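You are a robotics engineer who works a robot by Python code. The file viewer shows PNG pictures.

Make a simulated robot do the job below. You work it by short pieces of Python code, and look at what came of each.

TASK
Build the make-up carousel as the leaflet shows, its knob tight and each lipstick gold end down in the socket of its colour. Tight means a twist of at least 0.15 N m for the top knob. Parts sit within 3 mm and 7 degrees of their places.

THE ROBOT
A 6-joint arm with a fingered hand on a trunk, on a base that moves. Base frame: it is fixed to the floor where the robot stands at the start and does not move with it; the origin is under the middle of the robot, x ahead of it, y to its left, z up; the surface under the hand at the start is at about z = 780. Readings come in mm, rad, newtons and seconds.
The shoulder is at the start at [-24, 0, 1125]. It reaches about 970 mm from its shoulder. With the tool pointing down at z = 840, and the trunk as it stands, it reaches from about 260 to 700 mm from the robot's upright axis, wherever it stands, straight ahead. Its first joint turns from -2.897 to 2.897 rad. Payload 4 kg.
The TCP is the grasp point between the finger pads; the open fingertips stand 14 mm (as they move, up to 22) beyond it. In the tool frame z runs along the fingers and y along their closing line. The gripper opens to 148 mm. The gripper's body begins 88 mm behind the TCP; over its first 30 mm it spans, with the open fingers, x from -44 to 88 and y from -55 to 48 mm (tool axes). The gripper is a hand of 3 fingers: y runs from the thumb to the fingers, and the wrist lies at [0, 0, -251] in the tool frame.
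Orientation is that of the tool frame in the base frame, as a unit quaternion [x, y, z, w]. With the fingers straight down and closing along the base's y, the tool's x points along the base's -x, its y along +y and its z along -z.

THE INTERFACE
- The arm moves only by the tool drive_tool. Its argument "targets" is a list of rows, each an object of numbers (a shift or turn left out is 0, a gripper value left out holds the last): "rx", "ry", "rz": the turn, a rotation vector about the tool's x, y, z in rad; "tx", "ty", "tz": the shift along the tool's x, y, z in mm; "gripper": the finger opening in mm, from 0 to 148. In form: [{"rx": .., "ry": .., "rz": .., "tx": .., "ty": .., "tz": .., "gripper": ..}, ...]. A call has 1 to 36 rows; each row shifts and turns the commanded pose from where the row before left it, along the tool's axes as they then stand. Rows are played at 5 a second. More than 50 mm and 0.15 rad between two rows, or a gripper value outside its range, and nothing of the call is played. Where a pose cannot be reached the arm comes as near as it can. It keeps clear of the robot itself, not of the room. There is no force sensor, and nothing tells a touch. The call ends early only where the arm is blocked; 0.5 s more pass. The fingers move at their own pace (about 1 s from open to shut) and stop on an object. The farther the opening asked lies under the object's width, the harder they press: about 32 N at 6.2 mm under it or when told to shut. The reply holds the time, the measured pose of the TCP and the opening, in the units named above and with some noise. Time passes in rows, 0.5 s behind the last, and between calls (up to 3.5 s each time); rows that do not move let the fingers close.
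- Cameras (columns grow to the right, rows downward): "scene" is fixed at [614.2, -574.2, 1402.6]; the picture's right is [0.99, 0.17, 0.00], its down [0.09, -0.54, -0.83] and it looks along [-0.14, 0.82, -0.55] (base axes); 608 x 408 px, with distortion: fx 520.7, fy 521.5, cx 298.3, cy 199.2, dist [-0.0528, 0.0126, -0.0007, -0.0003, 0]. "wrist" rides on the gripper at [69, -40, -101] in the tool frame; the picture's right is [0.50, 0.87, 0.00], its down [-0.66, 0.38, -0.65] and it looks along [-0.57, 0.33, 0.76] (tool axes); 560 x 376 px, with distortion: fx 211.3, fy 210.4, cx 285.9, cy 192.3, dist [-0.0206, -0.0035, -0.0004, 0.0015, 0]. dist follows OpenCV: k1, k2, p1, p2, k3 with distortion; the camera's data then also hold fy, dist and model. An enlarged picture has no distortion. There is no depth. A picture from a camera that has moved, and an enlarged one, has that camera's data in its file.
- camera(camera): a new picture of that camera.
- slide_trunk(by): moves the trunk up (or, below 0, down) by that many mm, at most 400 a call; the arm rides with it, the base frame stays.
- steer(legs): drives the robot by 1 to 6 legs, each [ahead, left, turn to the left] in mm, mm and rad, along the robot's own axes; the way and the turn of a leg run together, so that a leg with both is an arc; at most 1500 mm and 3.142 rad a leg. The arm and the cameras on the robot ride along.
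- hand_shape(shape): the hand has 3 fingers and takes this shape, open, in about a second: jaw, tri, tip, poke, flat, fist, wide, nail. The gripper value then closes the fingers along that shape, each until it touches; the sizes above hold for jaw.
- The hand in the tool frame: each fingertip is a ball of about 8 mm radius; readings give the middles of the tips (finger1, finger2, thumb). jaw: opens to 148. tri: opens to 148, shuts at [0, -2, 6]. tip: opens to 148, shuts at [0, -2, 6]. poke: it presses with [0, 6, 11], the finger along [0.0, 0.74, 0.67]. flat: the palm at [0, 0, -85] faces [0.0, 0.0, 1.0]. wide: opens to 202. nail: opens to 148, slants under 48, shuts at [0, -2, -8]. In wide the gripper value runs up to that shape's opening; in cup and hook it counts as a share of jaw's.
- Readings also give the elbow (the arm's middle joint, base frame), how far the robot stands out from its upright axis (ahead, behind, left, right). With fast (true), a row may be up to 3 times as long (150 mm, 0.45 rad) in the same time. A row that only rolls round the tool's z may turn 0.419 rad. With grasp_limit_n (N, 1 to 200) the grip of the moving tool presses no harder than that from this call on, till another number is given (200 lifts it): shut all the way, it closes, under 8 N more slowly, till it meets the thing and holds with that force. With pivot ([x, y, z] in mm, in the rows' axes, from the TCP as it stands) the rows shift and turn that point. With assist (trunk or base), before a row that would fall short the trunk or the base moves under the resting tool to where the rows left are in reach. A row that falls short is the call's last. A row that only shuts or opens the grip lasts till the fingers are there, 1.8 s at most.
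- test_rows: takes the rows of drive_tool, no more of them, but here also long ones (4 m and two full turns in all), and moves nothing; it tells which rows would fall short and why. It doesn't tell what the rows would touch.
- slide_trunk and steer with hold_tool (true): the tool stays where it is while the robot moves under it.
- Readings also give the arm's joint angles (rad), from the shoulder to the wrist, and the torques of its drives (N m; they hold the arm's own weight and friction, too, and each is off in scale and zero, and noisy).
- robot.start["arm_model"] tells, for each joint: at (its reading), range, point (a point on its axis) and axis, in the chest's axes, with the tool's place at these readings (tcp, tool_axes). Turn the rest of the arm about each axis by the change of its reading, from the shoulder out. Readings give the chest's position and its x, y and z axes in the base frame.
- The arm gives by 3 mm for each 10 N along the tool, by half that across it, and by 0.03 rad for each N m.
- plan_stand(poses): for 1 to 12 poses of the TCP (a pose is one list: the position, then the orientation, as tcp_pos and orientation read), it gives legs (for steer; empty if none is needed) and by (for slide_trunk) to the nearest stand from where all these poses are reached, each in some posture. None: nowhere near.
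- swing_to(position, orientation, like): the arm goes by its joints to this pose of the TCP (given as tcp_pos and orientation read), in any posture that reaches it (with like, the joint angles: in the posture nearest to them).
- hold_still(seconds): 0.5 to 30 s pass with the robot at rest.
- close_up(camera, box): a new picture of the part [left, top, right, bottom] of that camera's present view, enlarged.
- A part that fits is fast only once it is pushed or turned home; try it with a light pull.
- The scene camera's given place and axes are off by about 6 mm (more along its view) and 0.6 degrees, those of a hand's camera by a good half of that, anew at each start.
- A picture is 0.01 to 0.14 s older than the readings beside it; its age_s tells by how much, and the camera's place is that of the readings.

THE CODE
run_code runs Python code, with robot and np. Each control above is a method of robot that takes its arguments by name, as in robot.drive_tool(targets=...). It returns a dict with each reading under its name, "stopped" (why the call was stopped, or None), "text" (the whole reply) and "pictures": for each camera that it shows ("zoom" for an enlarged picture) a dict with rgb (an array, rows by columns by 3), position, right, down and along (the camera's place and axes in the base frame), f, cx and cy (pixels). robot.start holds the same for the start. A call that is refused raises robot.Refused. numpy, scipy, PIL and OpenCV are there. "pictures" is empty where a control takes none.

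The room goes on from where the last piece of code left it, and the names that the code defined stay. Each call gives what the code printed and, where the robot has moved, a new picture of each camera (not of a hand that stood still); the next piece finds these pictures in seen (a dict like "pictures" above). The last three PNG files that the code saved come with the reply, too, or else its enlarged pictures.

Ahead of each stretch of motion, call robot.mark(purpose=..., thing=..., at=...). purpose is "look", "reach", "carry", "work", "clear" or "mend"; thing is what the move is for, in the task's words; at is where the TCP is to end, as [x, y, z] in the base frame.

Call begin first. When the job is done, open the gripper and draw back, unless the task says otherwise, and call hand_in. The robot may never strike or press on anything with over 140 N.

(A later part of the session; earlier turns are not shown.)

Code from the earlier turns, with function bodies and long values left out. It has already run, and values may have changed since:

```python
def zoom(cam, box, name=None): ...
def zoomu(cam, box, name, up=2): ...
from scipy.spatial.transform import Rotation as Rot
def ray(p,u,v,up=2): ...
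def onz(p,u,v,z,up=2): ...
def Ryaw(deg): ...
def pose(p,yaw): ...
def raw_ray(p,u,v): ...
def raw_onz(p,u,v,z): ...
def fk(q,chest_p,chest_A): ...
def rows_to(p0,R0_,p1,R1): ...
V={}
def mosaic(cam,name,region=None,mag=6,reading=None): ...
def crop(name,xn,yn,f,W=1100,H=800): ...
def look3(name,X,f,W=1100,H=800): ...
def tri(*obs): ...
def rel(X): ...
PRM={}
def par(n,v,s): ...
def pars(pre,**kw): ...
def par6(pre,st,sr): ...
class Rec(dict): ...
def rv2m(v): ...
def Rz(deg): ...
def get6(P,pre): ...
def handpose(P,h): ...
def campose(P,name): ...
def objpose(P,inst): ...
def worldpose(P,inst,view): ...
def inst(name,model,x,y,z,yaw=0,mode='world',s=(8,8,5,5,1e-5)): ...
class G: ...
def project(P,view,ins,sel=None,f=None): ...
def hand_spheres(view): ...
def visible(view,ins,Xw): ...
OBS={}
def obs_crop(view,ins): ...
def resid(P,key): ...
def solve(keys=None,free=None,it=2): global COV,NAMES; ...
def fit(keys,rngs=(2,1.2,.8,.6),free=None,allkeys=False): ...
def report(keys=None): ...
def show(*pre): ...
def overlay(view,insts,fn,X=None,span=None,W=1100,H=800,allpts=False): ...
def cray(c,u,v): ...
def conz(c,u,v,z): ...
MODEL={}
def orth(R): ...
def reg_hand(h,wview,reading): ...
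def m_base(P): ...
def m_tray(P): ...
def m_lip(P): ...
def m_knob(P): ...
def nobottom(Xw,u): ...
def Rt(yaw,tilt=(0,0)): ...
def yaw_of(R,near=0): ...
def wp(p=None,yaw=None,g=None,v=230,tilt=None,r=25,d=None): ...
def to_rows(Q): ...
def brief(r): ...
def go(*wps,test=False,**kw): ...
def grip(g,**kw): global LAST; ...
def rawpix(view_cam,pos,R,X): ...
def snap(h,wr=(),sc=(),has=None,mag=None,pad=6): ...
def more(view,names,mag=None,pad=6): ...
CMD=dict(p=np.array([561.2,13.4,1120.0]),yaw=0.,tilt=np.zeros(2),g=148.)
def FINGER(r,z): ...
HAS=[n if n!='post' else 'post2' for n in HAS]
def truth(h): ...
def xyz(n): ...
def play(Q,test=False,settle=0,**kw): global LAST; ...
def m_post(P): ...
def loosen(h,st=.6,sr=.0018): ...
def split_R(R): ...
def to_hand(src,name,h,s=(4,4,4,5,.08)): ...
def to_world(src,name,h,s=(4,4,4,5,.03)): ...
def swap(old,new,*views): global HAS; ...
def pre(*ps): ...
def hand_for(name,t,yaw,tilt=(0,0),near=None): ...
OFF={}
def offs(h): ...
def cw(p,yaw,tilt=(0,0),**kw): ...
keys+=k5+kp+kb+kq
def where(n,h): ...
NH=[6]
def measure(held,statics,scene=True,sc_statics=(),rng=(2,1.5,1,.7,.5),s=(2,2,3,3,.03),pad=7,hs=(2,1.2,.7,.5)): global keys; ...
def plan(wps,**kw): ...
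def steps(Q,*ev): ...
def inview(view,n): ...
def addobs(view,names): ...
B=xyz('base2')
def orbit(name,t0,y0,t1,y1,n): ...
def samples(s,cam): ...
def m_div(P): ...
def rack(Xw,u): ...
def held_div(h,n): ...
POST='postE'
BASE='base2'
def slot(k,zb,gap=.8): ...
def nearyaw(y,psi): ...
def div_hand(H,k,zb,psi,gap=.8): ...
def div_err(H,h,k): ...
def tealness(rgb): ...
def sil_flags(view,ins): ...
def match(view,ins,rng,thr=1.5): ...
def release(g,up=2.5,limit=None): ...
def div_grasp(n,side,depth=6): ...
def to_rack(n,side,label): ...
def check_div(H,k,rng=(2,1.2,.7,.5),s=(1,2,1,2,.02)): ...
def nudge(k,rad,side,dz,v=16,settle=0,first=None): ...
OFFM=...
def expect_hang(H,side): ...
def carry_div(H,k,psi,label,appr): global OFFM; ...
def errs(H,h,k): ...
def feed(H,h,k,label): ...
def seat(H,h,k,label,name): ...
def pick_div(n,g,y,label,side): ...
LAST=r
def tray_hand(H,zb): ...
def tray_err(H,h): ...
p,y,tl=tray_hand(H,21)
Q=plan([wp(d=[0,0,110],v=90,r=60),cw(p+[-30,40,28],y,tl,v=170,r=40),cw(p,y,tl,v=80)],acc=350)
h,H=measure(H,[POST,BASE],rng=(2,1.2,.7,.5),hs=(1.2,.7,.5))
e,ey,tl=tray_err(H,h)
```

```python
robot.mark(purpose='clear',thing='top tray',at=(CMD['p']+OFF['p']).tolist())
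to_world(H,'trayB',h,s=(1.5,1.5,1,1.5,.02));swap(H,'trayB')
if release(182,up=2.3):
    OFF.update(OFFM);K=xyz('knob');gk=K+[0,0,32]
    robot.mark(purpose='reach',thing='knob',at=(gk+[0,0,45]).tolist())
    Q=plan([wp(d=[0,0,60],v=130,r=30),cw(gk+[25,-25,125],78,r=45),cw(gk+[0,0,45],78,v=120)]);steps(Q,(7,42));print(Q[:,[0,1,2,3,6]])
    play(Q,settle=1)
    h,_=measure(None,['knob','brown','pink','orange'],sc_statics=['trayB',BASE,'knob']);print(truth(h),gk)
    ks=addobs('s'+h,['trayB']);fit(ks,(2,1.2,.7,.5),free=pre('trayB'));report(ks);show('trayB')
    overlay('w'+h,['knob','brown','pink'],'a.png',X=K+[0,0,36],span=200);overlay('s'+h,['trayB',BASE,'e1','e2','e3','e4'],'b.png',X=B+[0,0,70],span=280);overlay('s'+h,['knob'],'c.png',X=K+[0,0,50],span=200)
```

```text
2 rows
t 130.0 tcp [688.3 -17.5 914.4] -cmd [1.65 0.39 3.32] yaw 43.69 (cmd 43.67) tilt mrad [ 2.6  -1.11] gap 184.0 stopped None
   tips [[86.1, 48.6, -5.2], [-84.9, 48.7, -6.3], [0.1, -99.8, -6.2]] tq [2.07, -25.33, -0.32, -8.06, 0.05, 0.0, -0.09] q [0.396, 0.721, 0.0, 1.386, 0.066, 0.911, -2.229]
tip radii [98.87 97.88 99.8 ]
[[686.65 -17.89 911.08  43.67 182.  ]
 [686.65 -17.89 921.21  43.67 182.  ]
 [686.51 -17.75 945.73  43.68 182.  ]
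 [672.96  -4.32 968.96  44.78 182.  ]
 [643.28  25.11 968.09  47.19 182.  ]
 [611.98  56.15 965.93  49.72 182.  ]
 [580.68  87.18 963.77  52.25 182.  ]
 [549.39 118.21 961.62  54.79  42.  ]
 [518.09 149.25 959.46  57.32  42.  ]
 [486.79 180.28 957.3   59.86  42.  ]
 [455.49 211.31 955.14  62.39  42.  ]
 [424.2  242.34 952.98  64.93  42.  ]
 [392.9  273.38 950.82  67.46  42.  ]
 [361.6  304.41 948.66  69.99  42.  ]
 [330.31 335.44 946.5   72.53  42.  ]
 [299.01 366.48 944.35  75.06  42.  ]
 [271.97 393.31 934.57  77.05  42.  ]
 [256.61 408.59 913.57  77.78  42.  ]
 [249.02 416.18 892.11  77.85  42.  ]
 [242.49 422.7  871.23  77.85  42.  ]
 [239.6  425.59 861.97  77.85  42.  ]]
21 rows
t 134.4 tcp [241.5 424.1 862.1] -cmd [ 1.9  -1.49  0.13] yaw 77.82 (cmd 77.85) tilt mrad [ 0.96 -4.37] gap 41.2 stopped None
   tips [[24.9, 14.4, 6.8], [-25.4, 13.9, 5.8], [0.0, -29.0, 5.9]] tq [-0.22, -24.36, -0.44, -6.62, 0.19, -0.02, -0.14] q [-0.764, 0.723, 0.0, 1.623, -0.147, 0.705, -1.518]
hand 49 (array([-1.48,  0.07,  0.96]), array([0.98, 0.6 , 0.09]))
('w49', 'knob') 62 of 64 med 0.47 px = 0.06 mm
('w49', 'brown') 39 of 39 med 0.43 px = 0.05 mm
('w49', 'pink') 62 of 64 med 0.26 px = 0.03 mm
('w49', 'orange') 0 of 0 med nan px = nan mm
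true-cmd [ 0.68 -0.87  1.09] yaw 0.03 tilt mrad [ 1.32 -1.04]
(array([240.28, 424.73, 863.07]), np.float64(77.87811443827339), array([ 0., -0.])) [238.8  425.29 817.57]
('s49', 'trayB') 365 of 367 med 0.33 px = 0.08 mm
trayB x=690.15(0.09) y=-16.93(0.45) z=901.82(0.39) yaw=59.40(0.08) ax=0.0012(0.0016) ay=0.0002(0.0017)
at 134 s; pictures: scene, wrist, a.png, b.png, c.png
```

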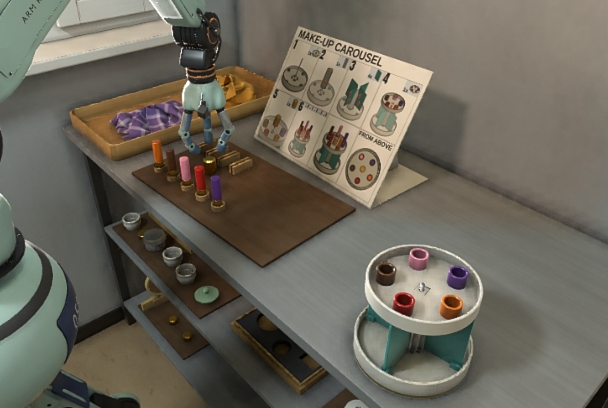

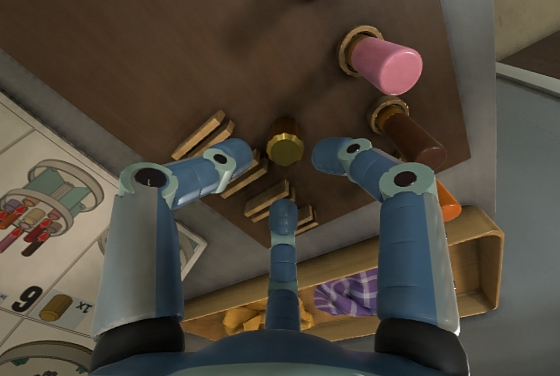

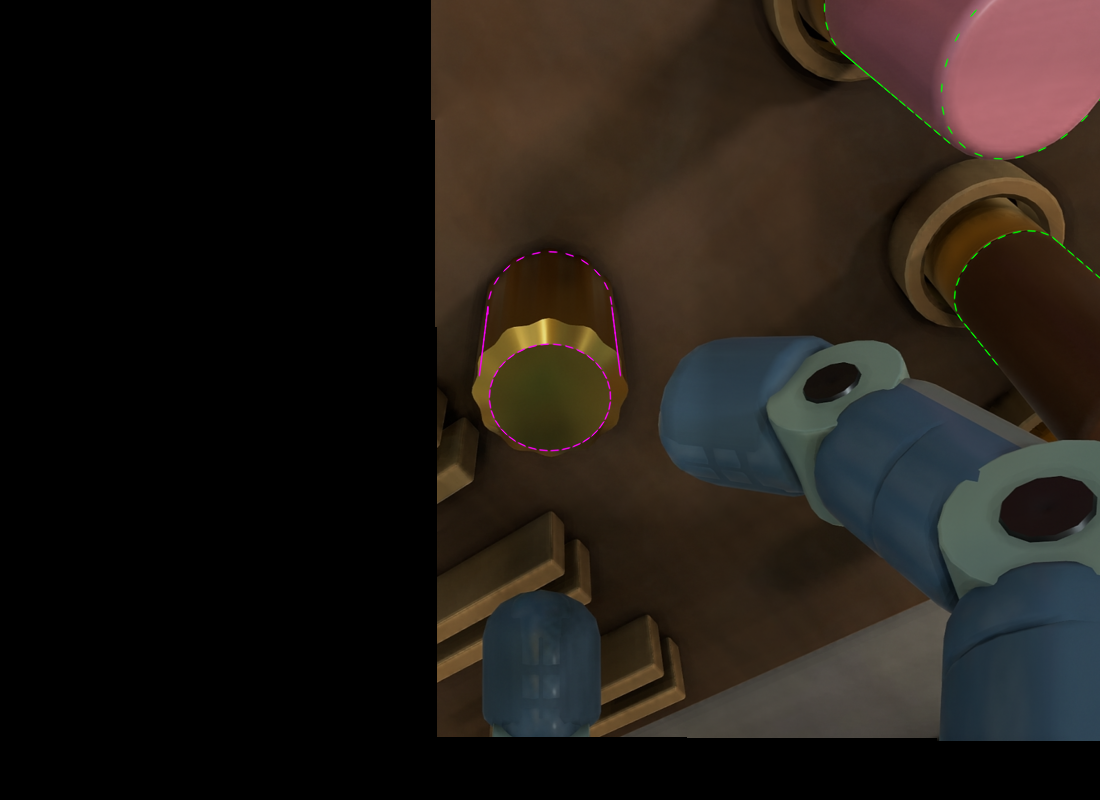

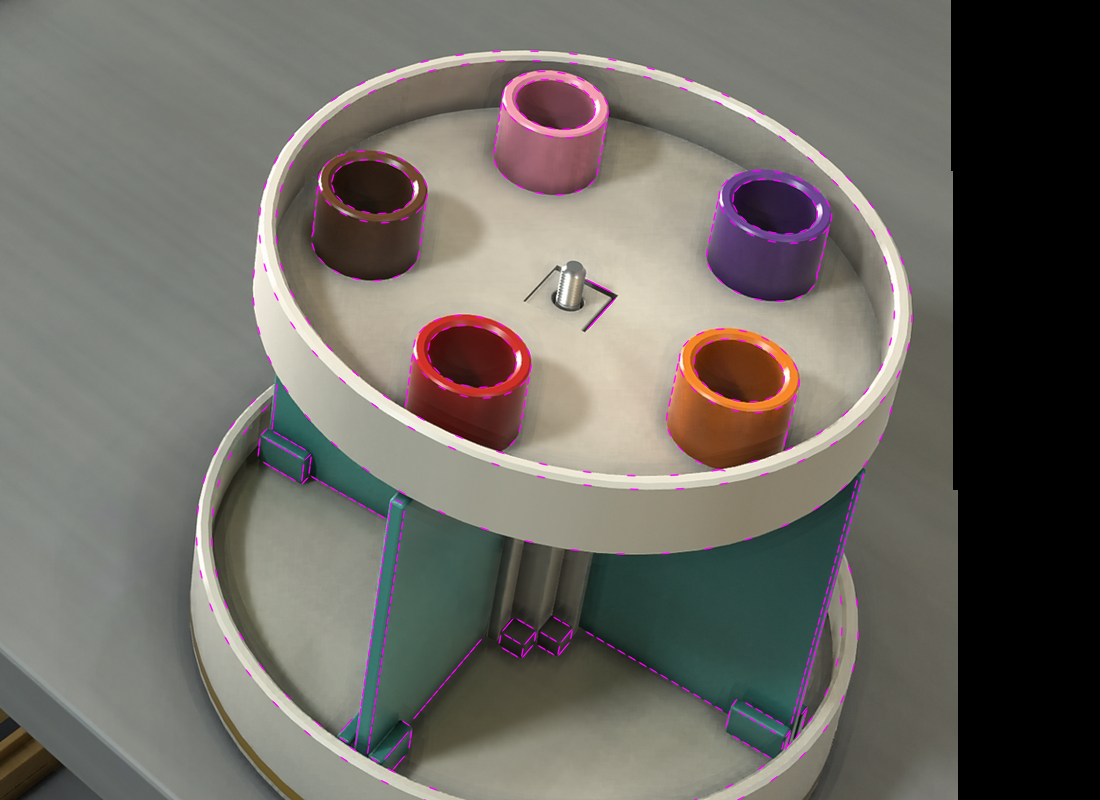

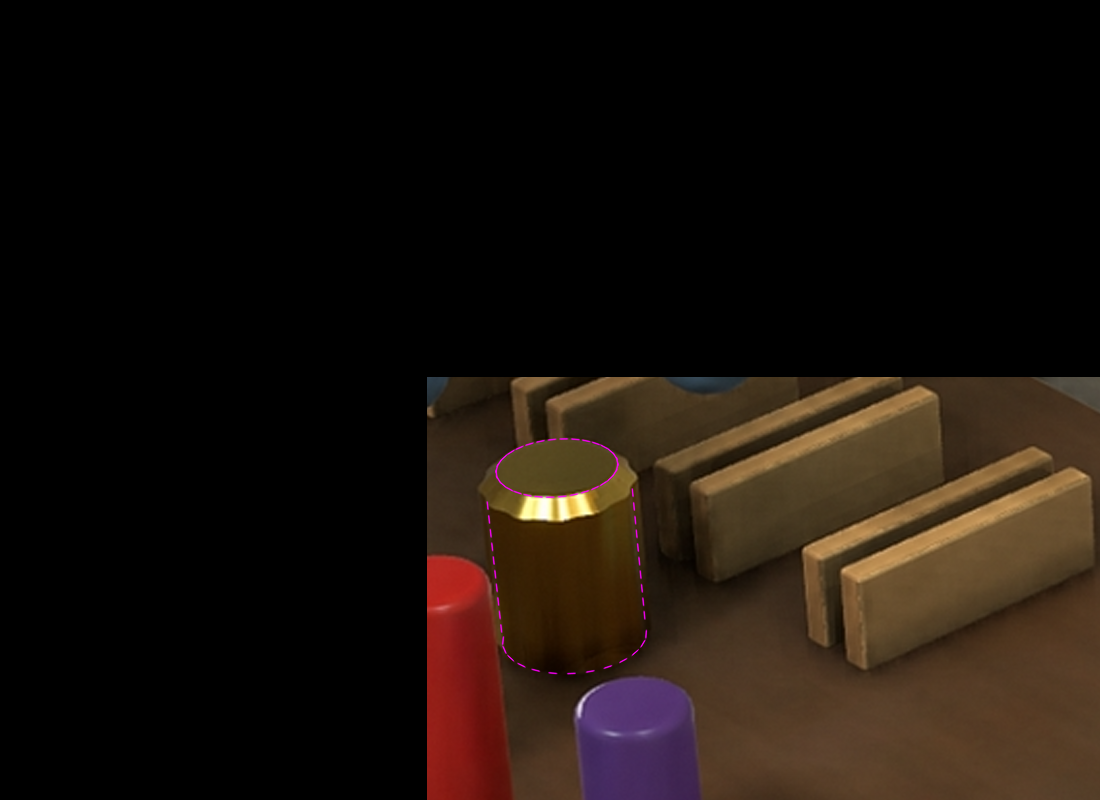

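```python
par('K.rs',14.3,.3);par('K.rb',13.2,.3)
def m_knob(P):
    g=G();g.cyl(0,0,P['K.rb']-.1,0,P['K.h']-2.5);g.cyl(0,0,P['K.rs']-.5,2,P['K.h']-3.5);g.sil(0,0,P['K.rs'],2,P['K.h']-5,12);g.circ(0,0,P['K.h'],P['K.rt'],40);g.circ(0,0,0,P['K.rb'],24);return g
MODEL['knob']=m_knob
kk=[('w49','knob'),('s49','knob'),('s0','knob'),('w0','knob'),('w16','knob'),('w23','knob')]
for k in list(OBS):
    if k[1]=='knob': del OBS[k]
for k in kk: OBS[k]={}
keys=[k for k in keys if k[1]!='knob']
fit(kk,(.8,.6,.5),free=pre('K','knob'));report(kk);show('K','knob')
K=xyz('knob');gk=K+[0,0,31.5];OFF.update(p=np.array([.3,-.6,1.3]))
robot.mark(purpose='reach',thing='knob',at=gk.tolist())
go(cw(gk,78,v=70));r=grip(0,grasp_limit_n=7.5)
NH[0]+=1;h=str(NH[0]);snap(h,wr=['knob','pink','brown'],sc=['knob'],pad=10);loosen(h)
ks=addobs('w'+h,['pink','brown']);fit(ks,(1.5,1,.6),free=pre('h_'+h))
H='knob@'+h;to_hand('knob',H,h,s=(2,2,2,1e-5,.04));swap('knob',H,'w'+h,'s'+h)
kh=addobs('w'+h,[H])+addobs('s'+h,[H]);fit(kh,(2.5,2,1.2,.7,.5),free=pre(H));report(ks+kh);show(H)
overlay('w'+h,[H],'a.png',X=K+[0,0,25],span=110);overlay('s'+h,[H],'b.png',X=K+[0,0,25],span=130)
```

```text
('w49', 'knob') 72 of 73 med 0.24 px = 0.03 mm
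('s49', 'knob') 67 of 69 med 0.24 px = 0.09 mm
('s0', 'knob') 68 of 69 med 0.27 px = 0.10 mm
('w0', 'knob') 73 of 76 med 0.28 px = 0.08 mm
('w16', 'knob') 70 of 72 med 0.24 px = 0.03 mm
('w23', 'knob') 66 of 66 med 0.27 px = 0.04 mm
K r=14.50(1.00) h=35.90(0.10) rt=10.98(0.01) rs=14.24(0.02) rb=13.42(0.06)
knob x=238.76(0.02) y=425.30(0.03) z=785.62(0.08)
4 rows
t 135.6 tcp [240.5 424.4 816.4] -cmd [ 2.04 -1.5   0.58] yaw 77.82 (cmd 77.97) tilt mrad [ 3.77 -4.67] gap 41.3 stopped None
   tips [[24.9, 14.4, 6.8], [-25.4, 13.9, 5.8], [0.0, -29.0, 5.9]] tq [-0.6, -23.93, -0.32, -6.84, 0.0, -0.02, -0.04] q [-0.759, 0.812, 0.0, 1.607, -0.161, 0.628, -1.506]
t 137.0 tcp [240.4 424.3 816.1] -cmd [ 1.94 -1.6   0.28] yaw 77.82 (cmd 77.97) tilt mrad [ 3.77 -4.67] gap 24.1 stopped None
   tips [[18.2, 10.3, 6.0], [-15.7, 9.3, 6.0], [-0.2, -19.6, 6.0]] tq [-0.57, -24.62, -0.18, -6.82, 0.04, 0.02, -0.1] q [-0.759, 0.812, 0.0, 1.609, -0.161, 0.627, -1.504]
hand 50 (array([-0.58,  1.32,  1.22]), array([-1.3 ,  1.78,  0.14]))
('w50', 'pink') 63 of 64 med 0.37 px = 0.04 mm
('w50', 'brown') 22 of 24 med 0.37 px = 0.04 mm
('w50', 'knob@50') 49 of 50 med 0.26 px = 0.03 mm
('s50', 'knob@50') 54 of 55 med 0.46 px = 0.18 mm
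knob@50 x=-1.41(0.11) y=0.04(0.10) z=-30.69(0.10) ax=0.0062(0.0026) ay=0.0036(0.0025)
at 137 s; pictures: scene, wrist, a.png, b.png
```

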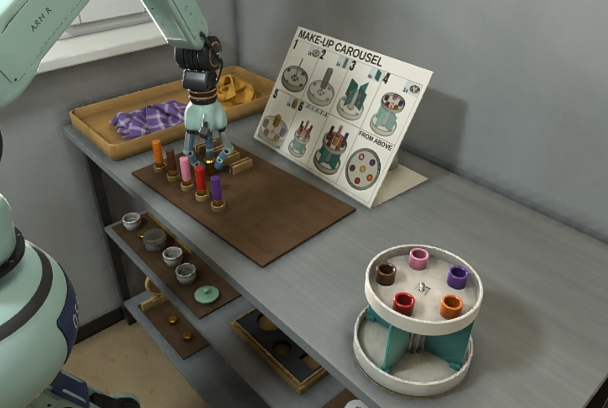

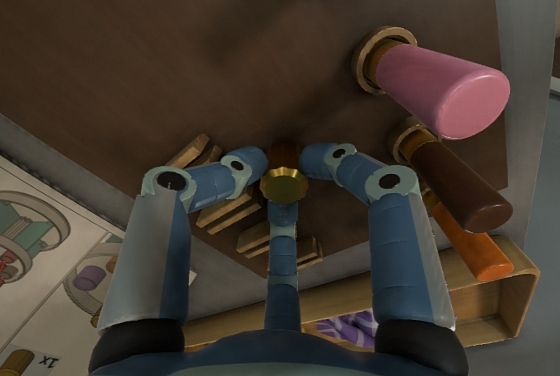

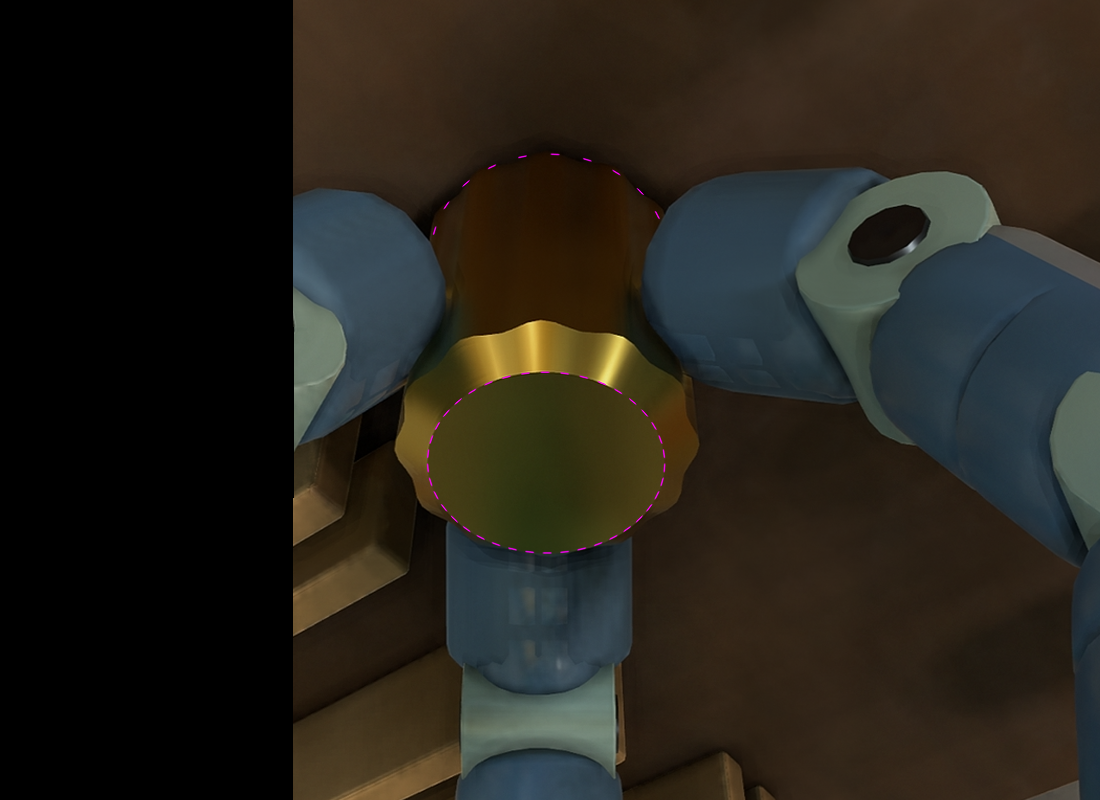

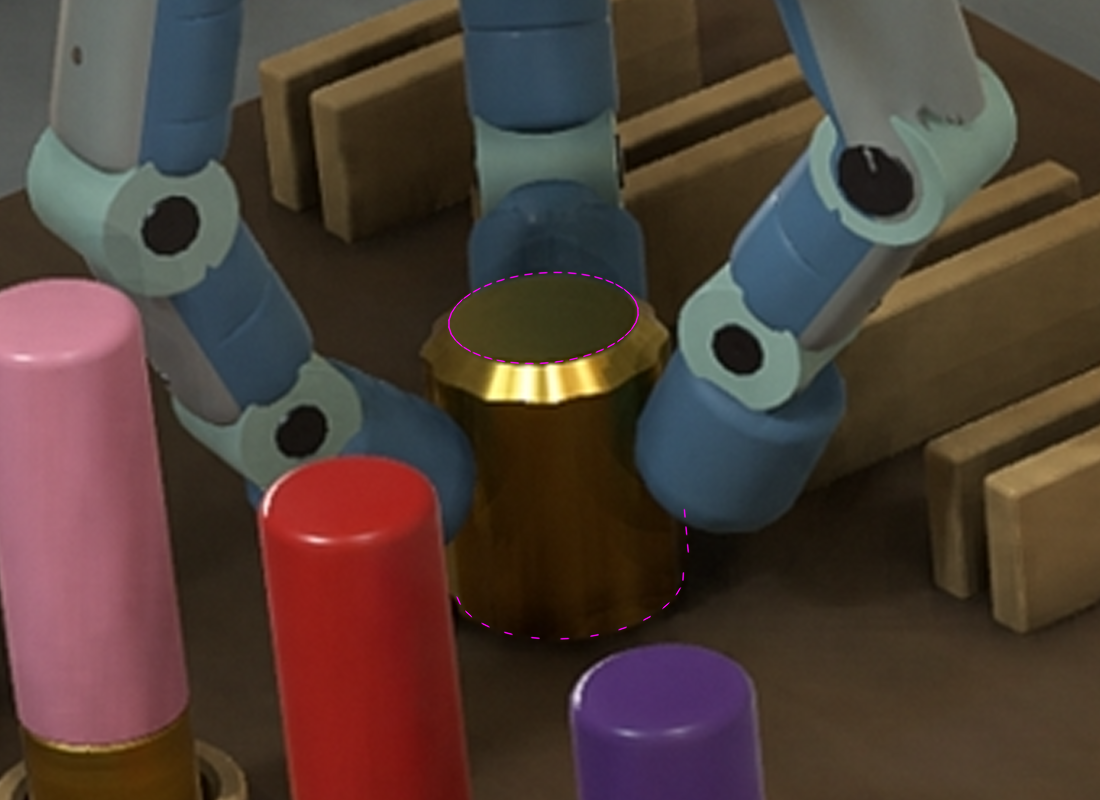

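```python
par('Rd.r',3.,.1);par('Rd.t',1.9,.2)
def m_rod(P):
    g=G();g.cyl(0,0,2.9,-12,-1.5);g.sil(0,0,P['Rd.r'],-10.5,-2.5,10);g.circ(0,0,0,P['Rd.t'],16);return g
MODEL['rod']=m_rod
inst('rod','rod',B[0],B[1],B[2]+116.3,0,s=(2,2,1,1e-5,1e-5))
kr=[]
for v in ['s49','w35','w22','w21','w19','w34']:
    V[v]['has']=[n for n in V[v]['has']];kr+=addobs(v,['rod'])
fit(kr,(.8,.6,.4),free=pre('rod','Rd'));report(kr);show('rod','Rd');HAS.append('rod')
RD=xyz('rod')
OFF.update(p=np.array([1.2,.9,2.4]),yaw=.1,tilt=np.array([.002,-.003]))
p,y,tl=hand_for(H,RD+[0,0,6],80);print(p,y,tl)
robot.mark(purpose='carry',thing='knob',at=p.tolist())
Q=plan([wp(d=[0,0,125],v=130,r=45),cw(p+[-22,24,32],y,tl,r=32),cw(p,y,tl,v=90)]);Q=np.vstack([Q[:1],Q])
play(Q,test=True);play(Q,settle=2)
def knob_check(H,rng=(2.5,2,1.2,.7,.5)):
    h,H=measure(H,['trayB'],rng=rng,s=(1.5,1.5,2,1e-5,.03),sc_statics=['trayB',BASE]);t,_,tl=where(H,h);print('knob foot - rod tip',t-RD)
    overlay('w'+h,[H,'trayB','rod'],'a.png',X=RD+[0,0,12],span=150);overlay('s'+h,[H,'trayB','rod'],'b.png',X=RD+[0,0,15],span=130);return h,H
h,H=knob_check(H)
```

```text
('s49', 'rod') 0 of 0 med nan px = nan mm
('w35', 'rod') 0 of 0 med nan px = nan mm
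('w22', 'rod') 0 of 0 med nan px = nan mm
('w21', 'rod') 0 of 0 med nan px = nan mm
('w19', 'rod') 0 of 0 med nan px = nan mm
('w34', 'rod') 0 of 0 med nan px = nan mm
rod x=689.45(2.00) y=-17.72(2.00) z=913.68(1.00)
Rd r=3.0000(0.1000) t=1.90(0.20)
[688.19 -17.37 950.37] 157.8607034529906 [0.01 0.  ]
22 rows would fall short: row 14, 15, 16, 17, 18, 19, 20 (row 14: joint 6 at its end (1 is at the shoulder); short by 23.0 mm and 0.052 rad; another posture of the arm reaches the last pose; with assist the robot looks for a place from which the rows are in reach)
fingertips at the last pose, as now bent (base frame): [[701.0, -34.0, 945.0], [670.0, -20.0, 944.0], [696.0, 0.0, 944.0]]
24 rows
t 140.3 tcp [477.2 191.  963.8] -cmd [-209.79  209.27   15.83] yaw 122.36 (cmd 157.76) tilt mrad [-9.9 -1.4] gap 23.8 stopped None
   tips [[19.2, 10.4, 5.7], [-15.7, 9.3, 6.0], [-0.2, -19.6, 6.0]] tq [0.61, -20.56, -0.46, -7.57, -0.05, -0.07, -0.05] q [-0.129, 0.384, 0.0, 1.847, -0.037, 0.785, -3.014]
hand 51 (array([ 0.32, -0.55, -1.77]), array([-1.72, -1.99, -0.23]))
knob@51 at [478.29 189.17 932.1 ] yaw 44.48 tilt mrad [-1.41  4.44]
knob@51 x=-1.47(0.11) y=-0.13(0.09) z=-30.72(0.13) ax=0.0010(0.0024) ay=-0.0126(0.0022)
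('w51', 'knob@51') 50 of 50 med 0.12 px = 0.01 mm
('s51', 'knob@51') 34 of 34 med 0.41 px = 0.12 mm
true-cmd [-209.7   208.97   14.83] yaw -35.42 tilt mrad [-16.74  -7.16]
knob@51 at [478.29 189.17 932.1 ] yaw 44.48 tilt mrad [-1.41  4.44]
knob foot - rod tip [-211.16  206.89   18.43]
at 140 s; pictures: scene, wrist, a.png, b.png
```

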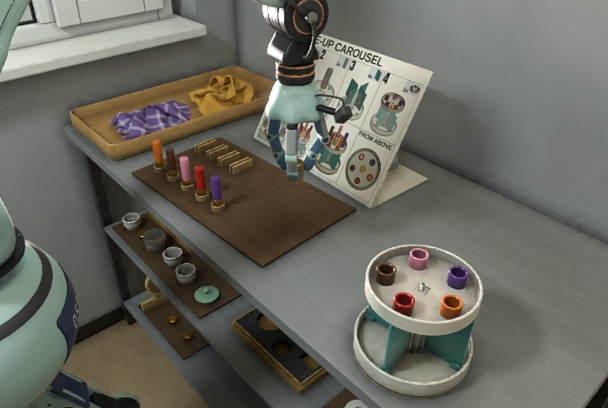

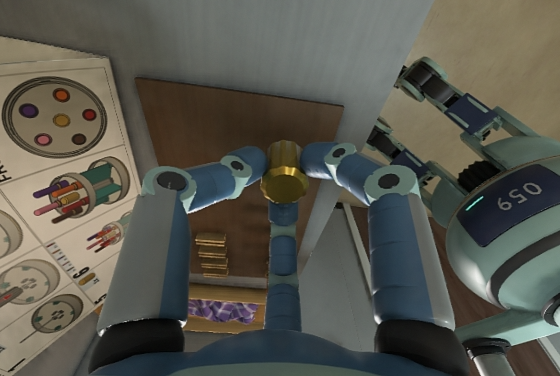

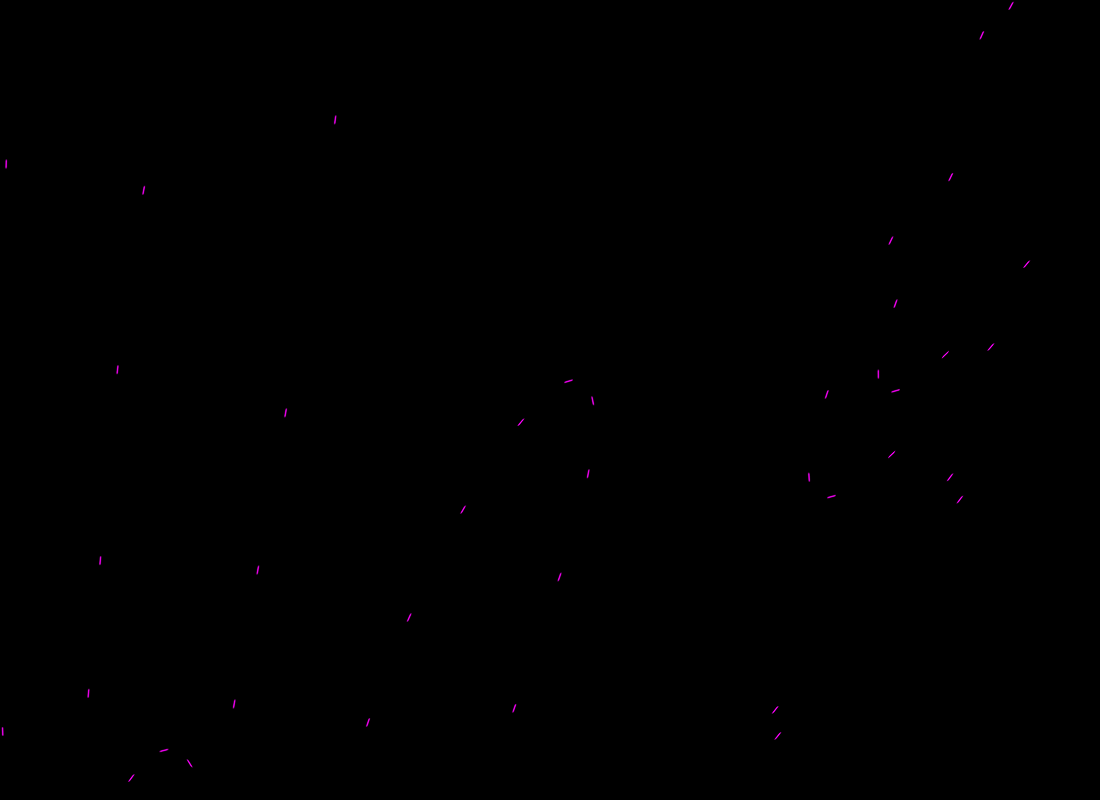

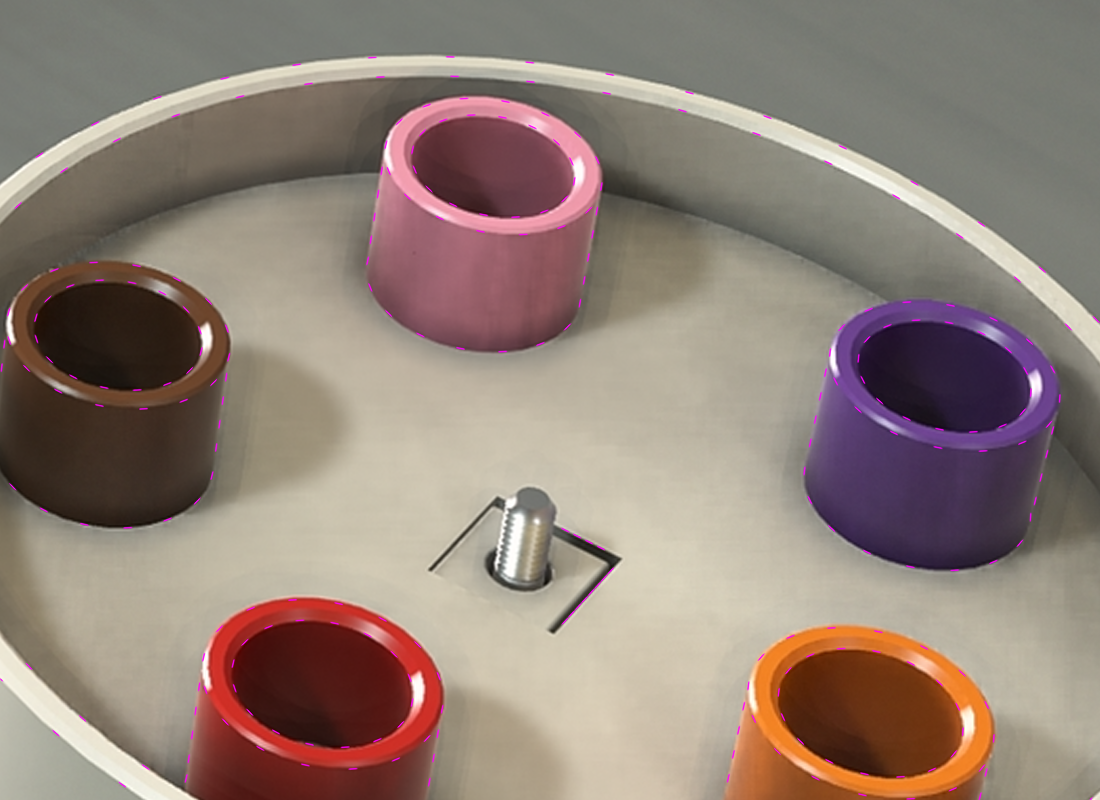

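```python
print(LAST['text'][-500:])
print(robot.test_rows(targets=[dict(tx=0.)])['text'])
p0,y0,tl0=truth(h);print(p0,y0,tl0,Rot.from_quat(LAST['orientation']).apply(LAST['fingertips'])+LAST['tcp_pos'])
_m_base=m_base
def m_base2(P):
    g=_m_base(P);g.cyls=[(x,y,r,z0,z1-16 if r<4 else z1,ri) for x,y,r,z0,z1,ri in g.cyls];return g
MODEL['base']=m_base2
fit(kr,(.8,.6,.4),free=pre('rod','Rd'));report(kr);show('rod','Rd');RD=xyz('rod')
```

```text
-0.07, -0.05]
elbow: [266.7, 21.8, 1432.8]
out of reach, approached as far as the arm can: row 14 (row 14: joint 6 at its end (1 is at the shoulder); short by 25.0 mm and 0.052 rad)
joints allow a turn about the tool's z of: [5.934, 0.0]
trunk travel left (down, up): [-275.0, 42.0]
robot x, y, heading: [116.4, -93.8, 0.537]
stands out: [522.0, 278.0, 349.0, 260.0]
chest position: [67.6, -122.7, 1129.6]
chest axes: [[0.8508, 0.5085, -0.1322], [-0.5131, 0.8583, -0.0004], [0.1133, 0.0682, 0.9912]]
every row is in reach
fingertips at the last pose, as now bent (base frame): [[479.0, 171.0, 959.0], [461.0, 201.0, 958.0], [493.0, 202.0, 959.0]]
[477.29 190.7  962.8 ] 122.34484912690564 [-0.01 -0.  ] [[478.7  169.16 958.32]
 [460.95 199.22 957.7 ]
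 [493.66 201.6  957.72]]
('s49', 'rod') 33 of 36 med 0.62 px = 0.14 mm
('w35', 'rod') 36 of 36 med 0.17 px = 0.02 mm
('w22', 'rod') 36 of 36 med 0.70 px = 0.08 mm
('w21', 'rod') 36 of 36 med 0.66 px = 0.07 mm
('w19', 'rod') 36 of 36 med 0.50 px = 0.06 mm
('w34', 'rod') 36 of 36 med 0.17 px = 0.02 mm
rod x=689.62(0.01) y=-17.70(0.01) z=912.83(0.07)
Rd r=2.9813(0.0122) t=1.98(0.02)
at 140 s; pictures: scene, wrist
```

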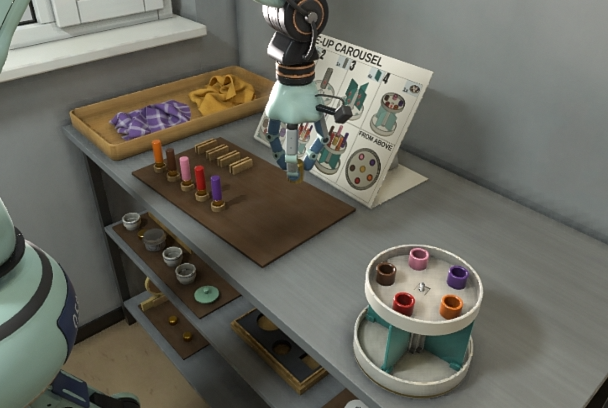

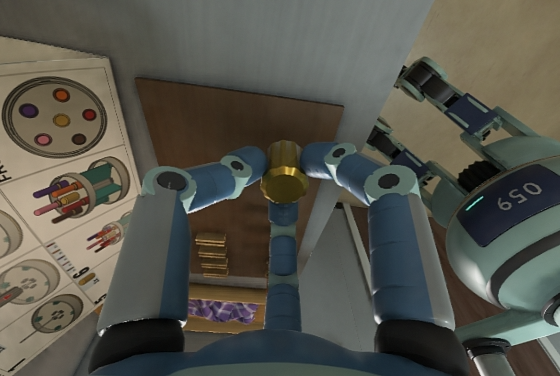

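```python
_play=play
def play(Q,test=False,settle=0,**kw):
    rows=to_rows(np.vstack([Q]+[Q[-1:]]*settle));t=robot.test_rows(targets=rows[:36])['text']
    if not t.startswith('every'): raise RuntimeError(t[:400])
    if test: print(len(rows),'rows ok');return
    r=_play(Q,False,settle,**kw)
    if 'out of reach' in r['text'] or r['stopped']: raise RuntimeError(r['text'])
    return r
CMD.update(p=np.array([477.3,192.,964.4]),yaw=122.,tilt=np.array([-.010,-.002]))
OFF.update(p=np.array([.8,-.6,-.6]),yaw=.3,tilt=np.zeros(2))
def round_hand(H,t,psi): return hand_for(H,t,psi+PRM[H+'.yaw'],near=psi)
p,y,tl=round_hand(H,RD+[0,0,7],82);print(p,y,tl)
robot.mark(purpose='carry',thing='knob',at=p.tolist())
Q=plan([cw(p+[-22,22,28],y,tl,r=30),cw(p,y,tl,v=90)])
play(Q,settle=2)
h,H=knob_check(H)
```

```text
[689.72 -15.83 950.53] 82.0 [-0.01  0.  ]
12 rows
t 142.7 tcp [689.4 -13.9 950.2] -cmd [ 0.48  1.33 -0.93] yaw 82.13 (cmd 81.70) tilt mrad [-6.03 -5.26] gap 23.8 stopped None
   tips [[17.6, 10.7, 6.1], [-15.7, 9.3, 6.0], [-0.2, -19.6, 6.0]] tq [1.79, -25.76, -0.26, -8.47, -0.09, -0.09, -0.04] q [0.389, 0.672, 0.0, 1.361, 0.052, 0.983, -2.88]
hand 52 (array([-1.21,  0.91, -0.02]), array([ 0.84,  0.67, -0.72]))
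knob@52 at [689.6  -15.4  919.05] yaw 4.19 tilt mrad [-1.6  -9.44]
knob@52 x=-1.38(0.10) y=-0.21(0.06) z=-30.79(0.10) ax=-0.0042(0.0019) ay=-0.0038(0.0022)
('w52', 'trayB') 219 of 219 med 0.51 px = 0.06 mm
('w52', 'knob@52') 49 of 50 med 0.21 px = 0.02 mm
('s52', 'knob@52') 55 of 57 med 0.26 px = 0.06 mm
true-cmd [ 0.52  1.37 -1.3 ] yaw 0.35 tilt mrad [ 7.93 -5.55]
knob@52 at [689.6  -15.4  919.05] yaw 4.19 tilt mrad [-1.6  -9.44]
knob foot - rod tip [-0.02  2.3   6.21]
at 143 s; pictures: scene, wrist, a.png, b.png
```

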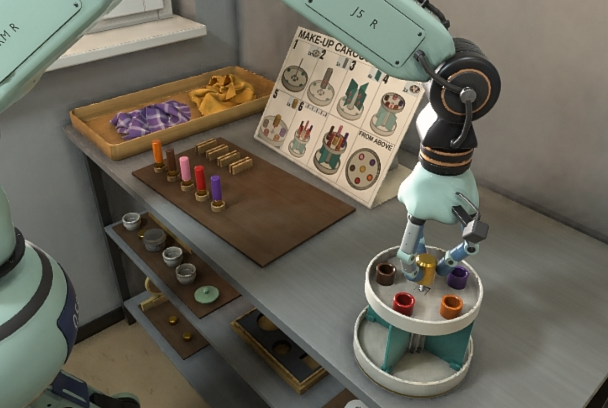

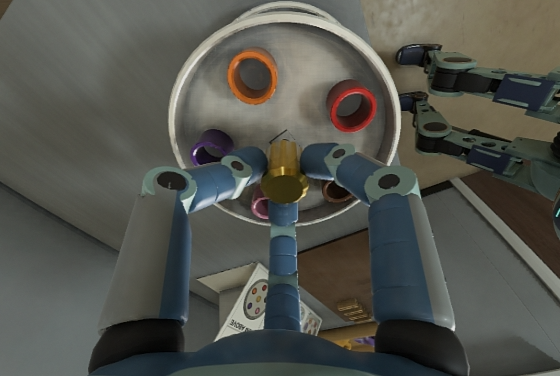

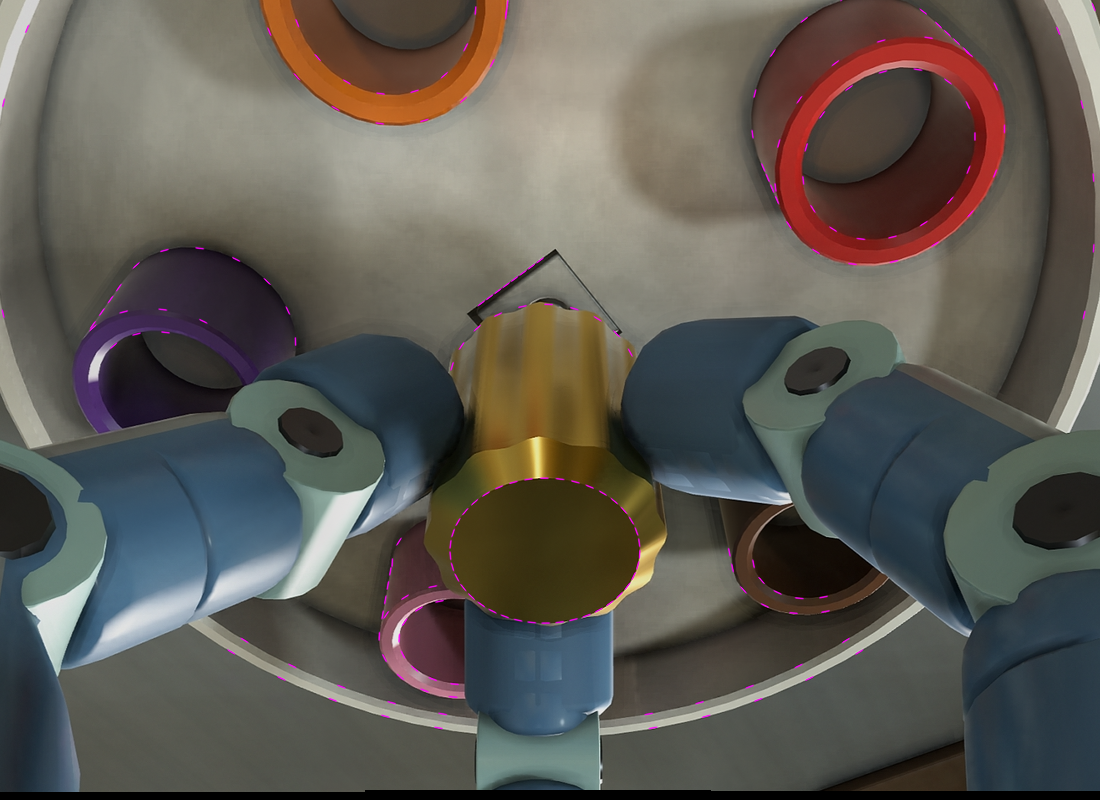

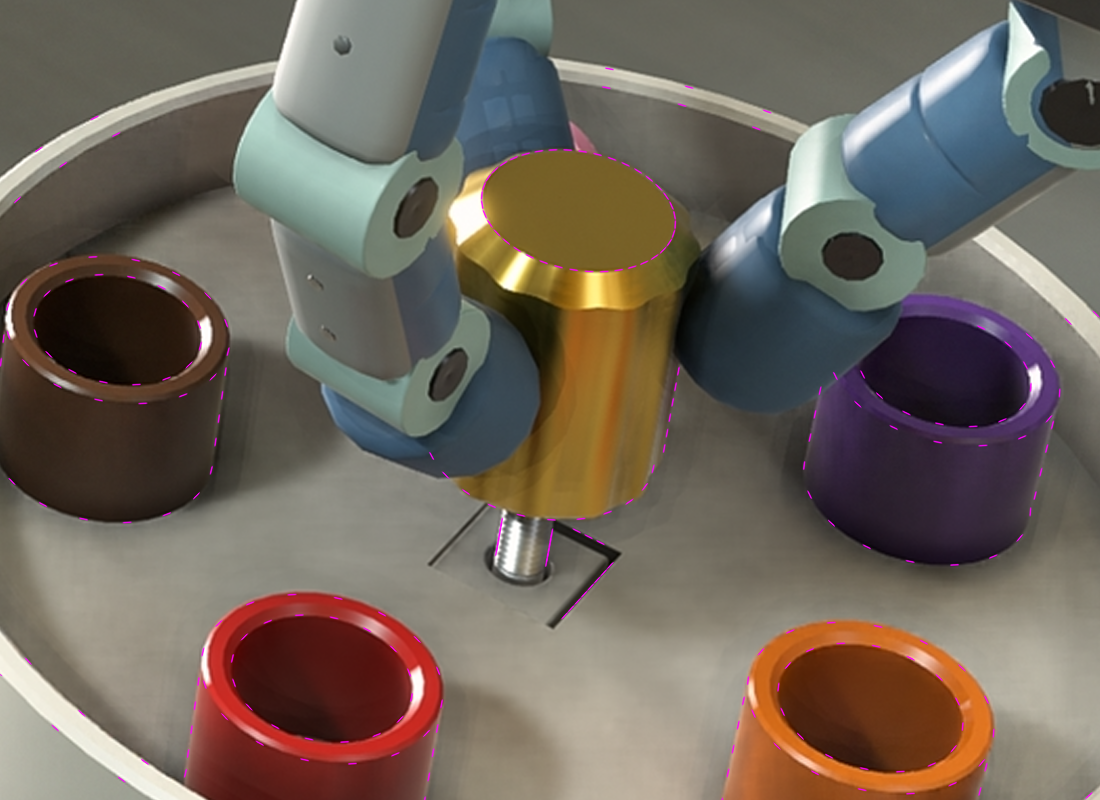

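```python
def knob_hand(H,zb,psi,C=None):
    t,R=objpose(PRM,H);e=t+R@[0,0,6];C=RD if C is None else C
    return np.r_[C[:2]-(Rz(psi)@e)[:2],RD[2]+zb-t[2]]
p=knob_hand(H,1.5,82)
robot.mark(purpose='carry',thing='knob',at=p.tolist())
go(cw(p,82,v=15),settle=1)
h,H=knob_check(H,rng=(1.5,1,.7,.5))
```

```text
4 rows
t 143.7 tcp [690.9 -15.7 945.8] -cmd [ 1.79  1.95 -0.62] yaw 82.13 (cmd 81.65) tilt mrad [-7.54 -6.57] gap 23.9 stopped None
   tips [[17.6, 10.7, 6.1], [-15.7, 9.3, 6.0], [-0.2, -19.6, 6.0]] tq [2.06, -25.75, -0.5, -7.98, 0.05, -0.06, -0.1] q [0.393, 0.679, 0.0, 1.363, 0.052, 0.974, -2.883]
hand 53 (array([-0.55, -0.43,  1.23]), array([2.34, 0.31, 0.8 ]))
knob@53 at [690.39 -17.53 914.56] yaw 4.22 tilt mrad [-2.05 -9.  ]
knob@53 x=-1.35(0.10) y=-0.17(0.07) z=-30.83(0.09) ax=-0.0031(0.0020) ay=-0.0039(0.0021)
('w53', 'trayB') 219 of 219 med 0.54 px = 0.07 mm
('w53', 'knob@53') 50 of 50 med 0.22 px = 0.02 mm
('s53', 'knob@53') 56 of 57 med 0.26 px = 0.06 mm
true-cmd [ 1.14  1.65 -1.04] yaw 0.43 tilt mrad [  2.45 -10.98]
knob@53 at [690.39 -17.53 914.56] yaw 4.22 tilt mrad [-2.05 -9.  ]
knob foot - rod tip [0.77 0.17 1.73]
at 144 s; pictures: scene, wrist, a.png, b.png
```

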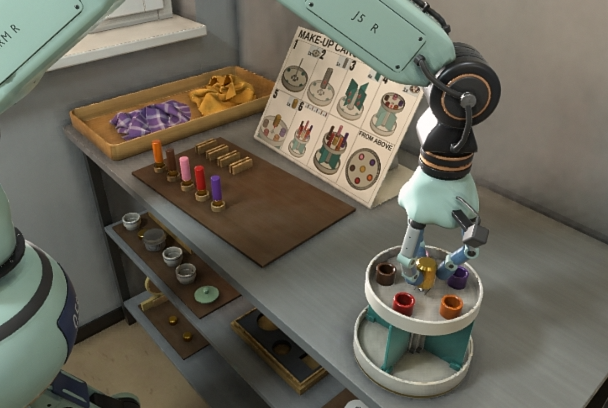

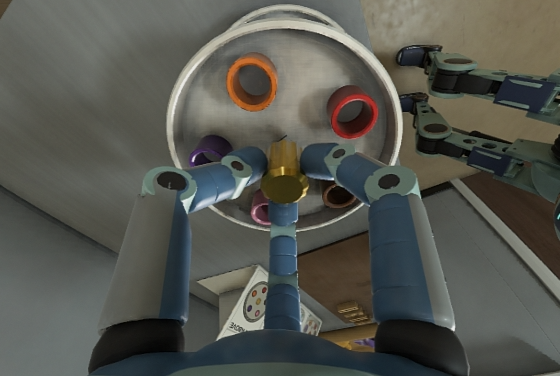

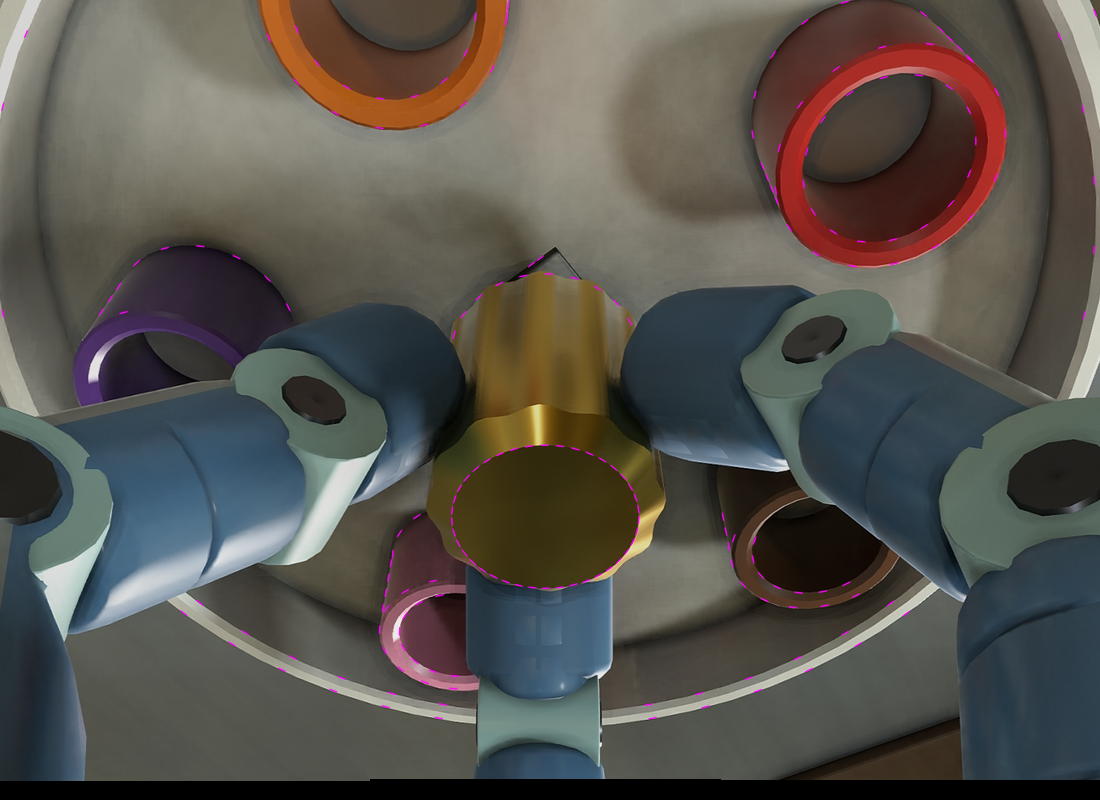

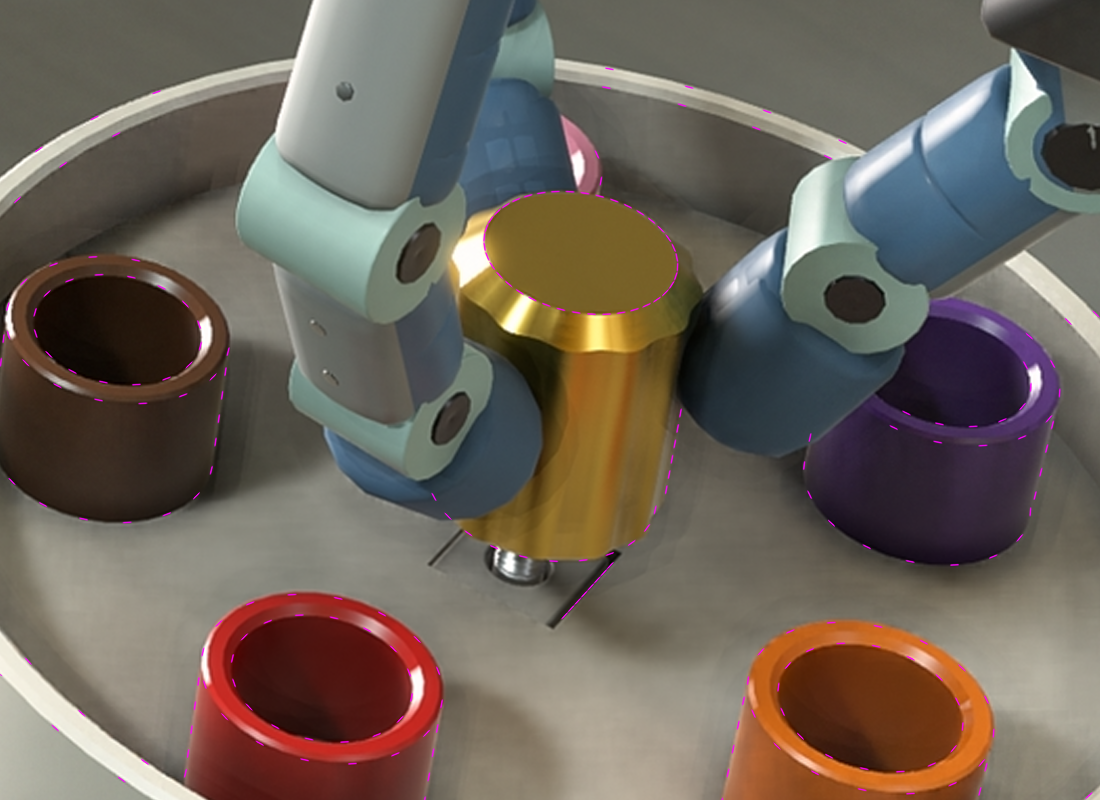

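```python
robot.mark(purpose='carry',thing='knob',at=(CMD['p']+OFF['p']-[0,0,6]).tolist())
go(wp(d=[-.5,-.1,-1],tilt=CMD['tilt']+[.003,.005],v=8,r=.3),wp(d=[0,0,-5.5],v=10),settle=1)
h,H=knob_check(H,rng=(1.5,1,.7,.5))
```

```text
6 rows
t 145.0 tcp [690.3 -16.4 940.4] -cmd [1.69 1.35 0.48] yaw 82.13 (cmd 81.65) tilt mrad [-0.93  7.15] gap 23.5 stopped None
   tips [[17.6, 10.7, 6.1], [-15.7, 9.3, 6.0], [-0.2, -19.6, 6.0]] tq [1.69, -25.0, -0.49, -8.64, 0.03, 0.05, -0.04] q [0.398, 0.689, 0.0, 1.358, 0.063, 0.976, -2.894]
hand 54 (array([-0.47,  0.52, -0.75]), array([ 2.37, -2.57, -1.61]))
knob@54 at [689.27 -18.06 909.14] yaw 4.21 tilt mrad [5.01 0.63]
knob@54 x=-1.34(0.10) y=-0.20(0.07) z=-30.85(0.09) ax=-0.0035(0.0020) ay=-0.0038(0.0021)
('w54', 'trayB') 222 of 222 med 0.59 px = 0.07 mm
('w54', 'knob@54') 50 of 50 med 0.05 px = 0.01 mm
('s54', 'knob@54') 56 of 57 med 0.26 px = 0.06 mm
true-cmd [0.79 1.   0.07] yaw 0.42 tilt mrad [ 6.6  -5.94]
knob@54 at [689.27 -18.06 909.14] yaw 4.21 tilt mrad [5.01 0.63]
knob foot - rod tip [-0.35 -0.36 -3.69]
at 145 s; pictures: scene, wrist, a.png, b.png
```

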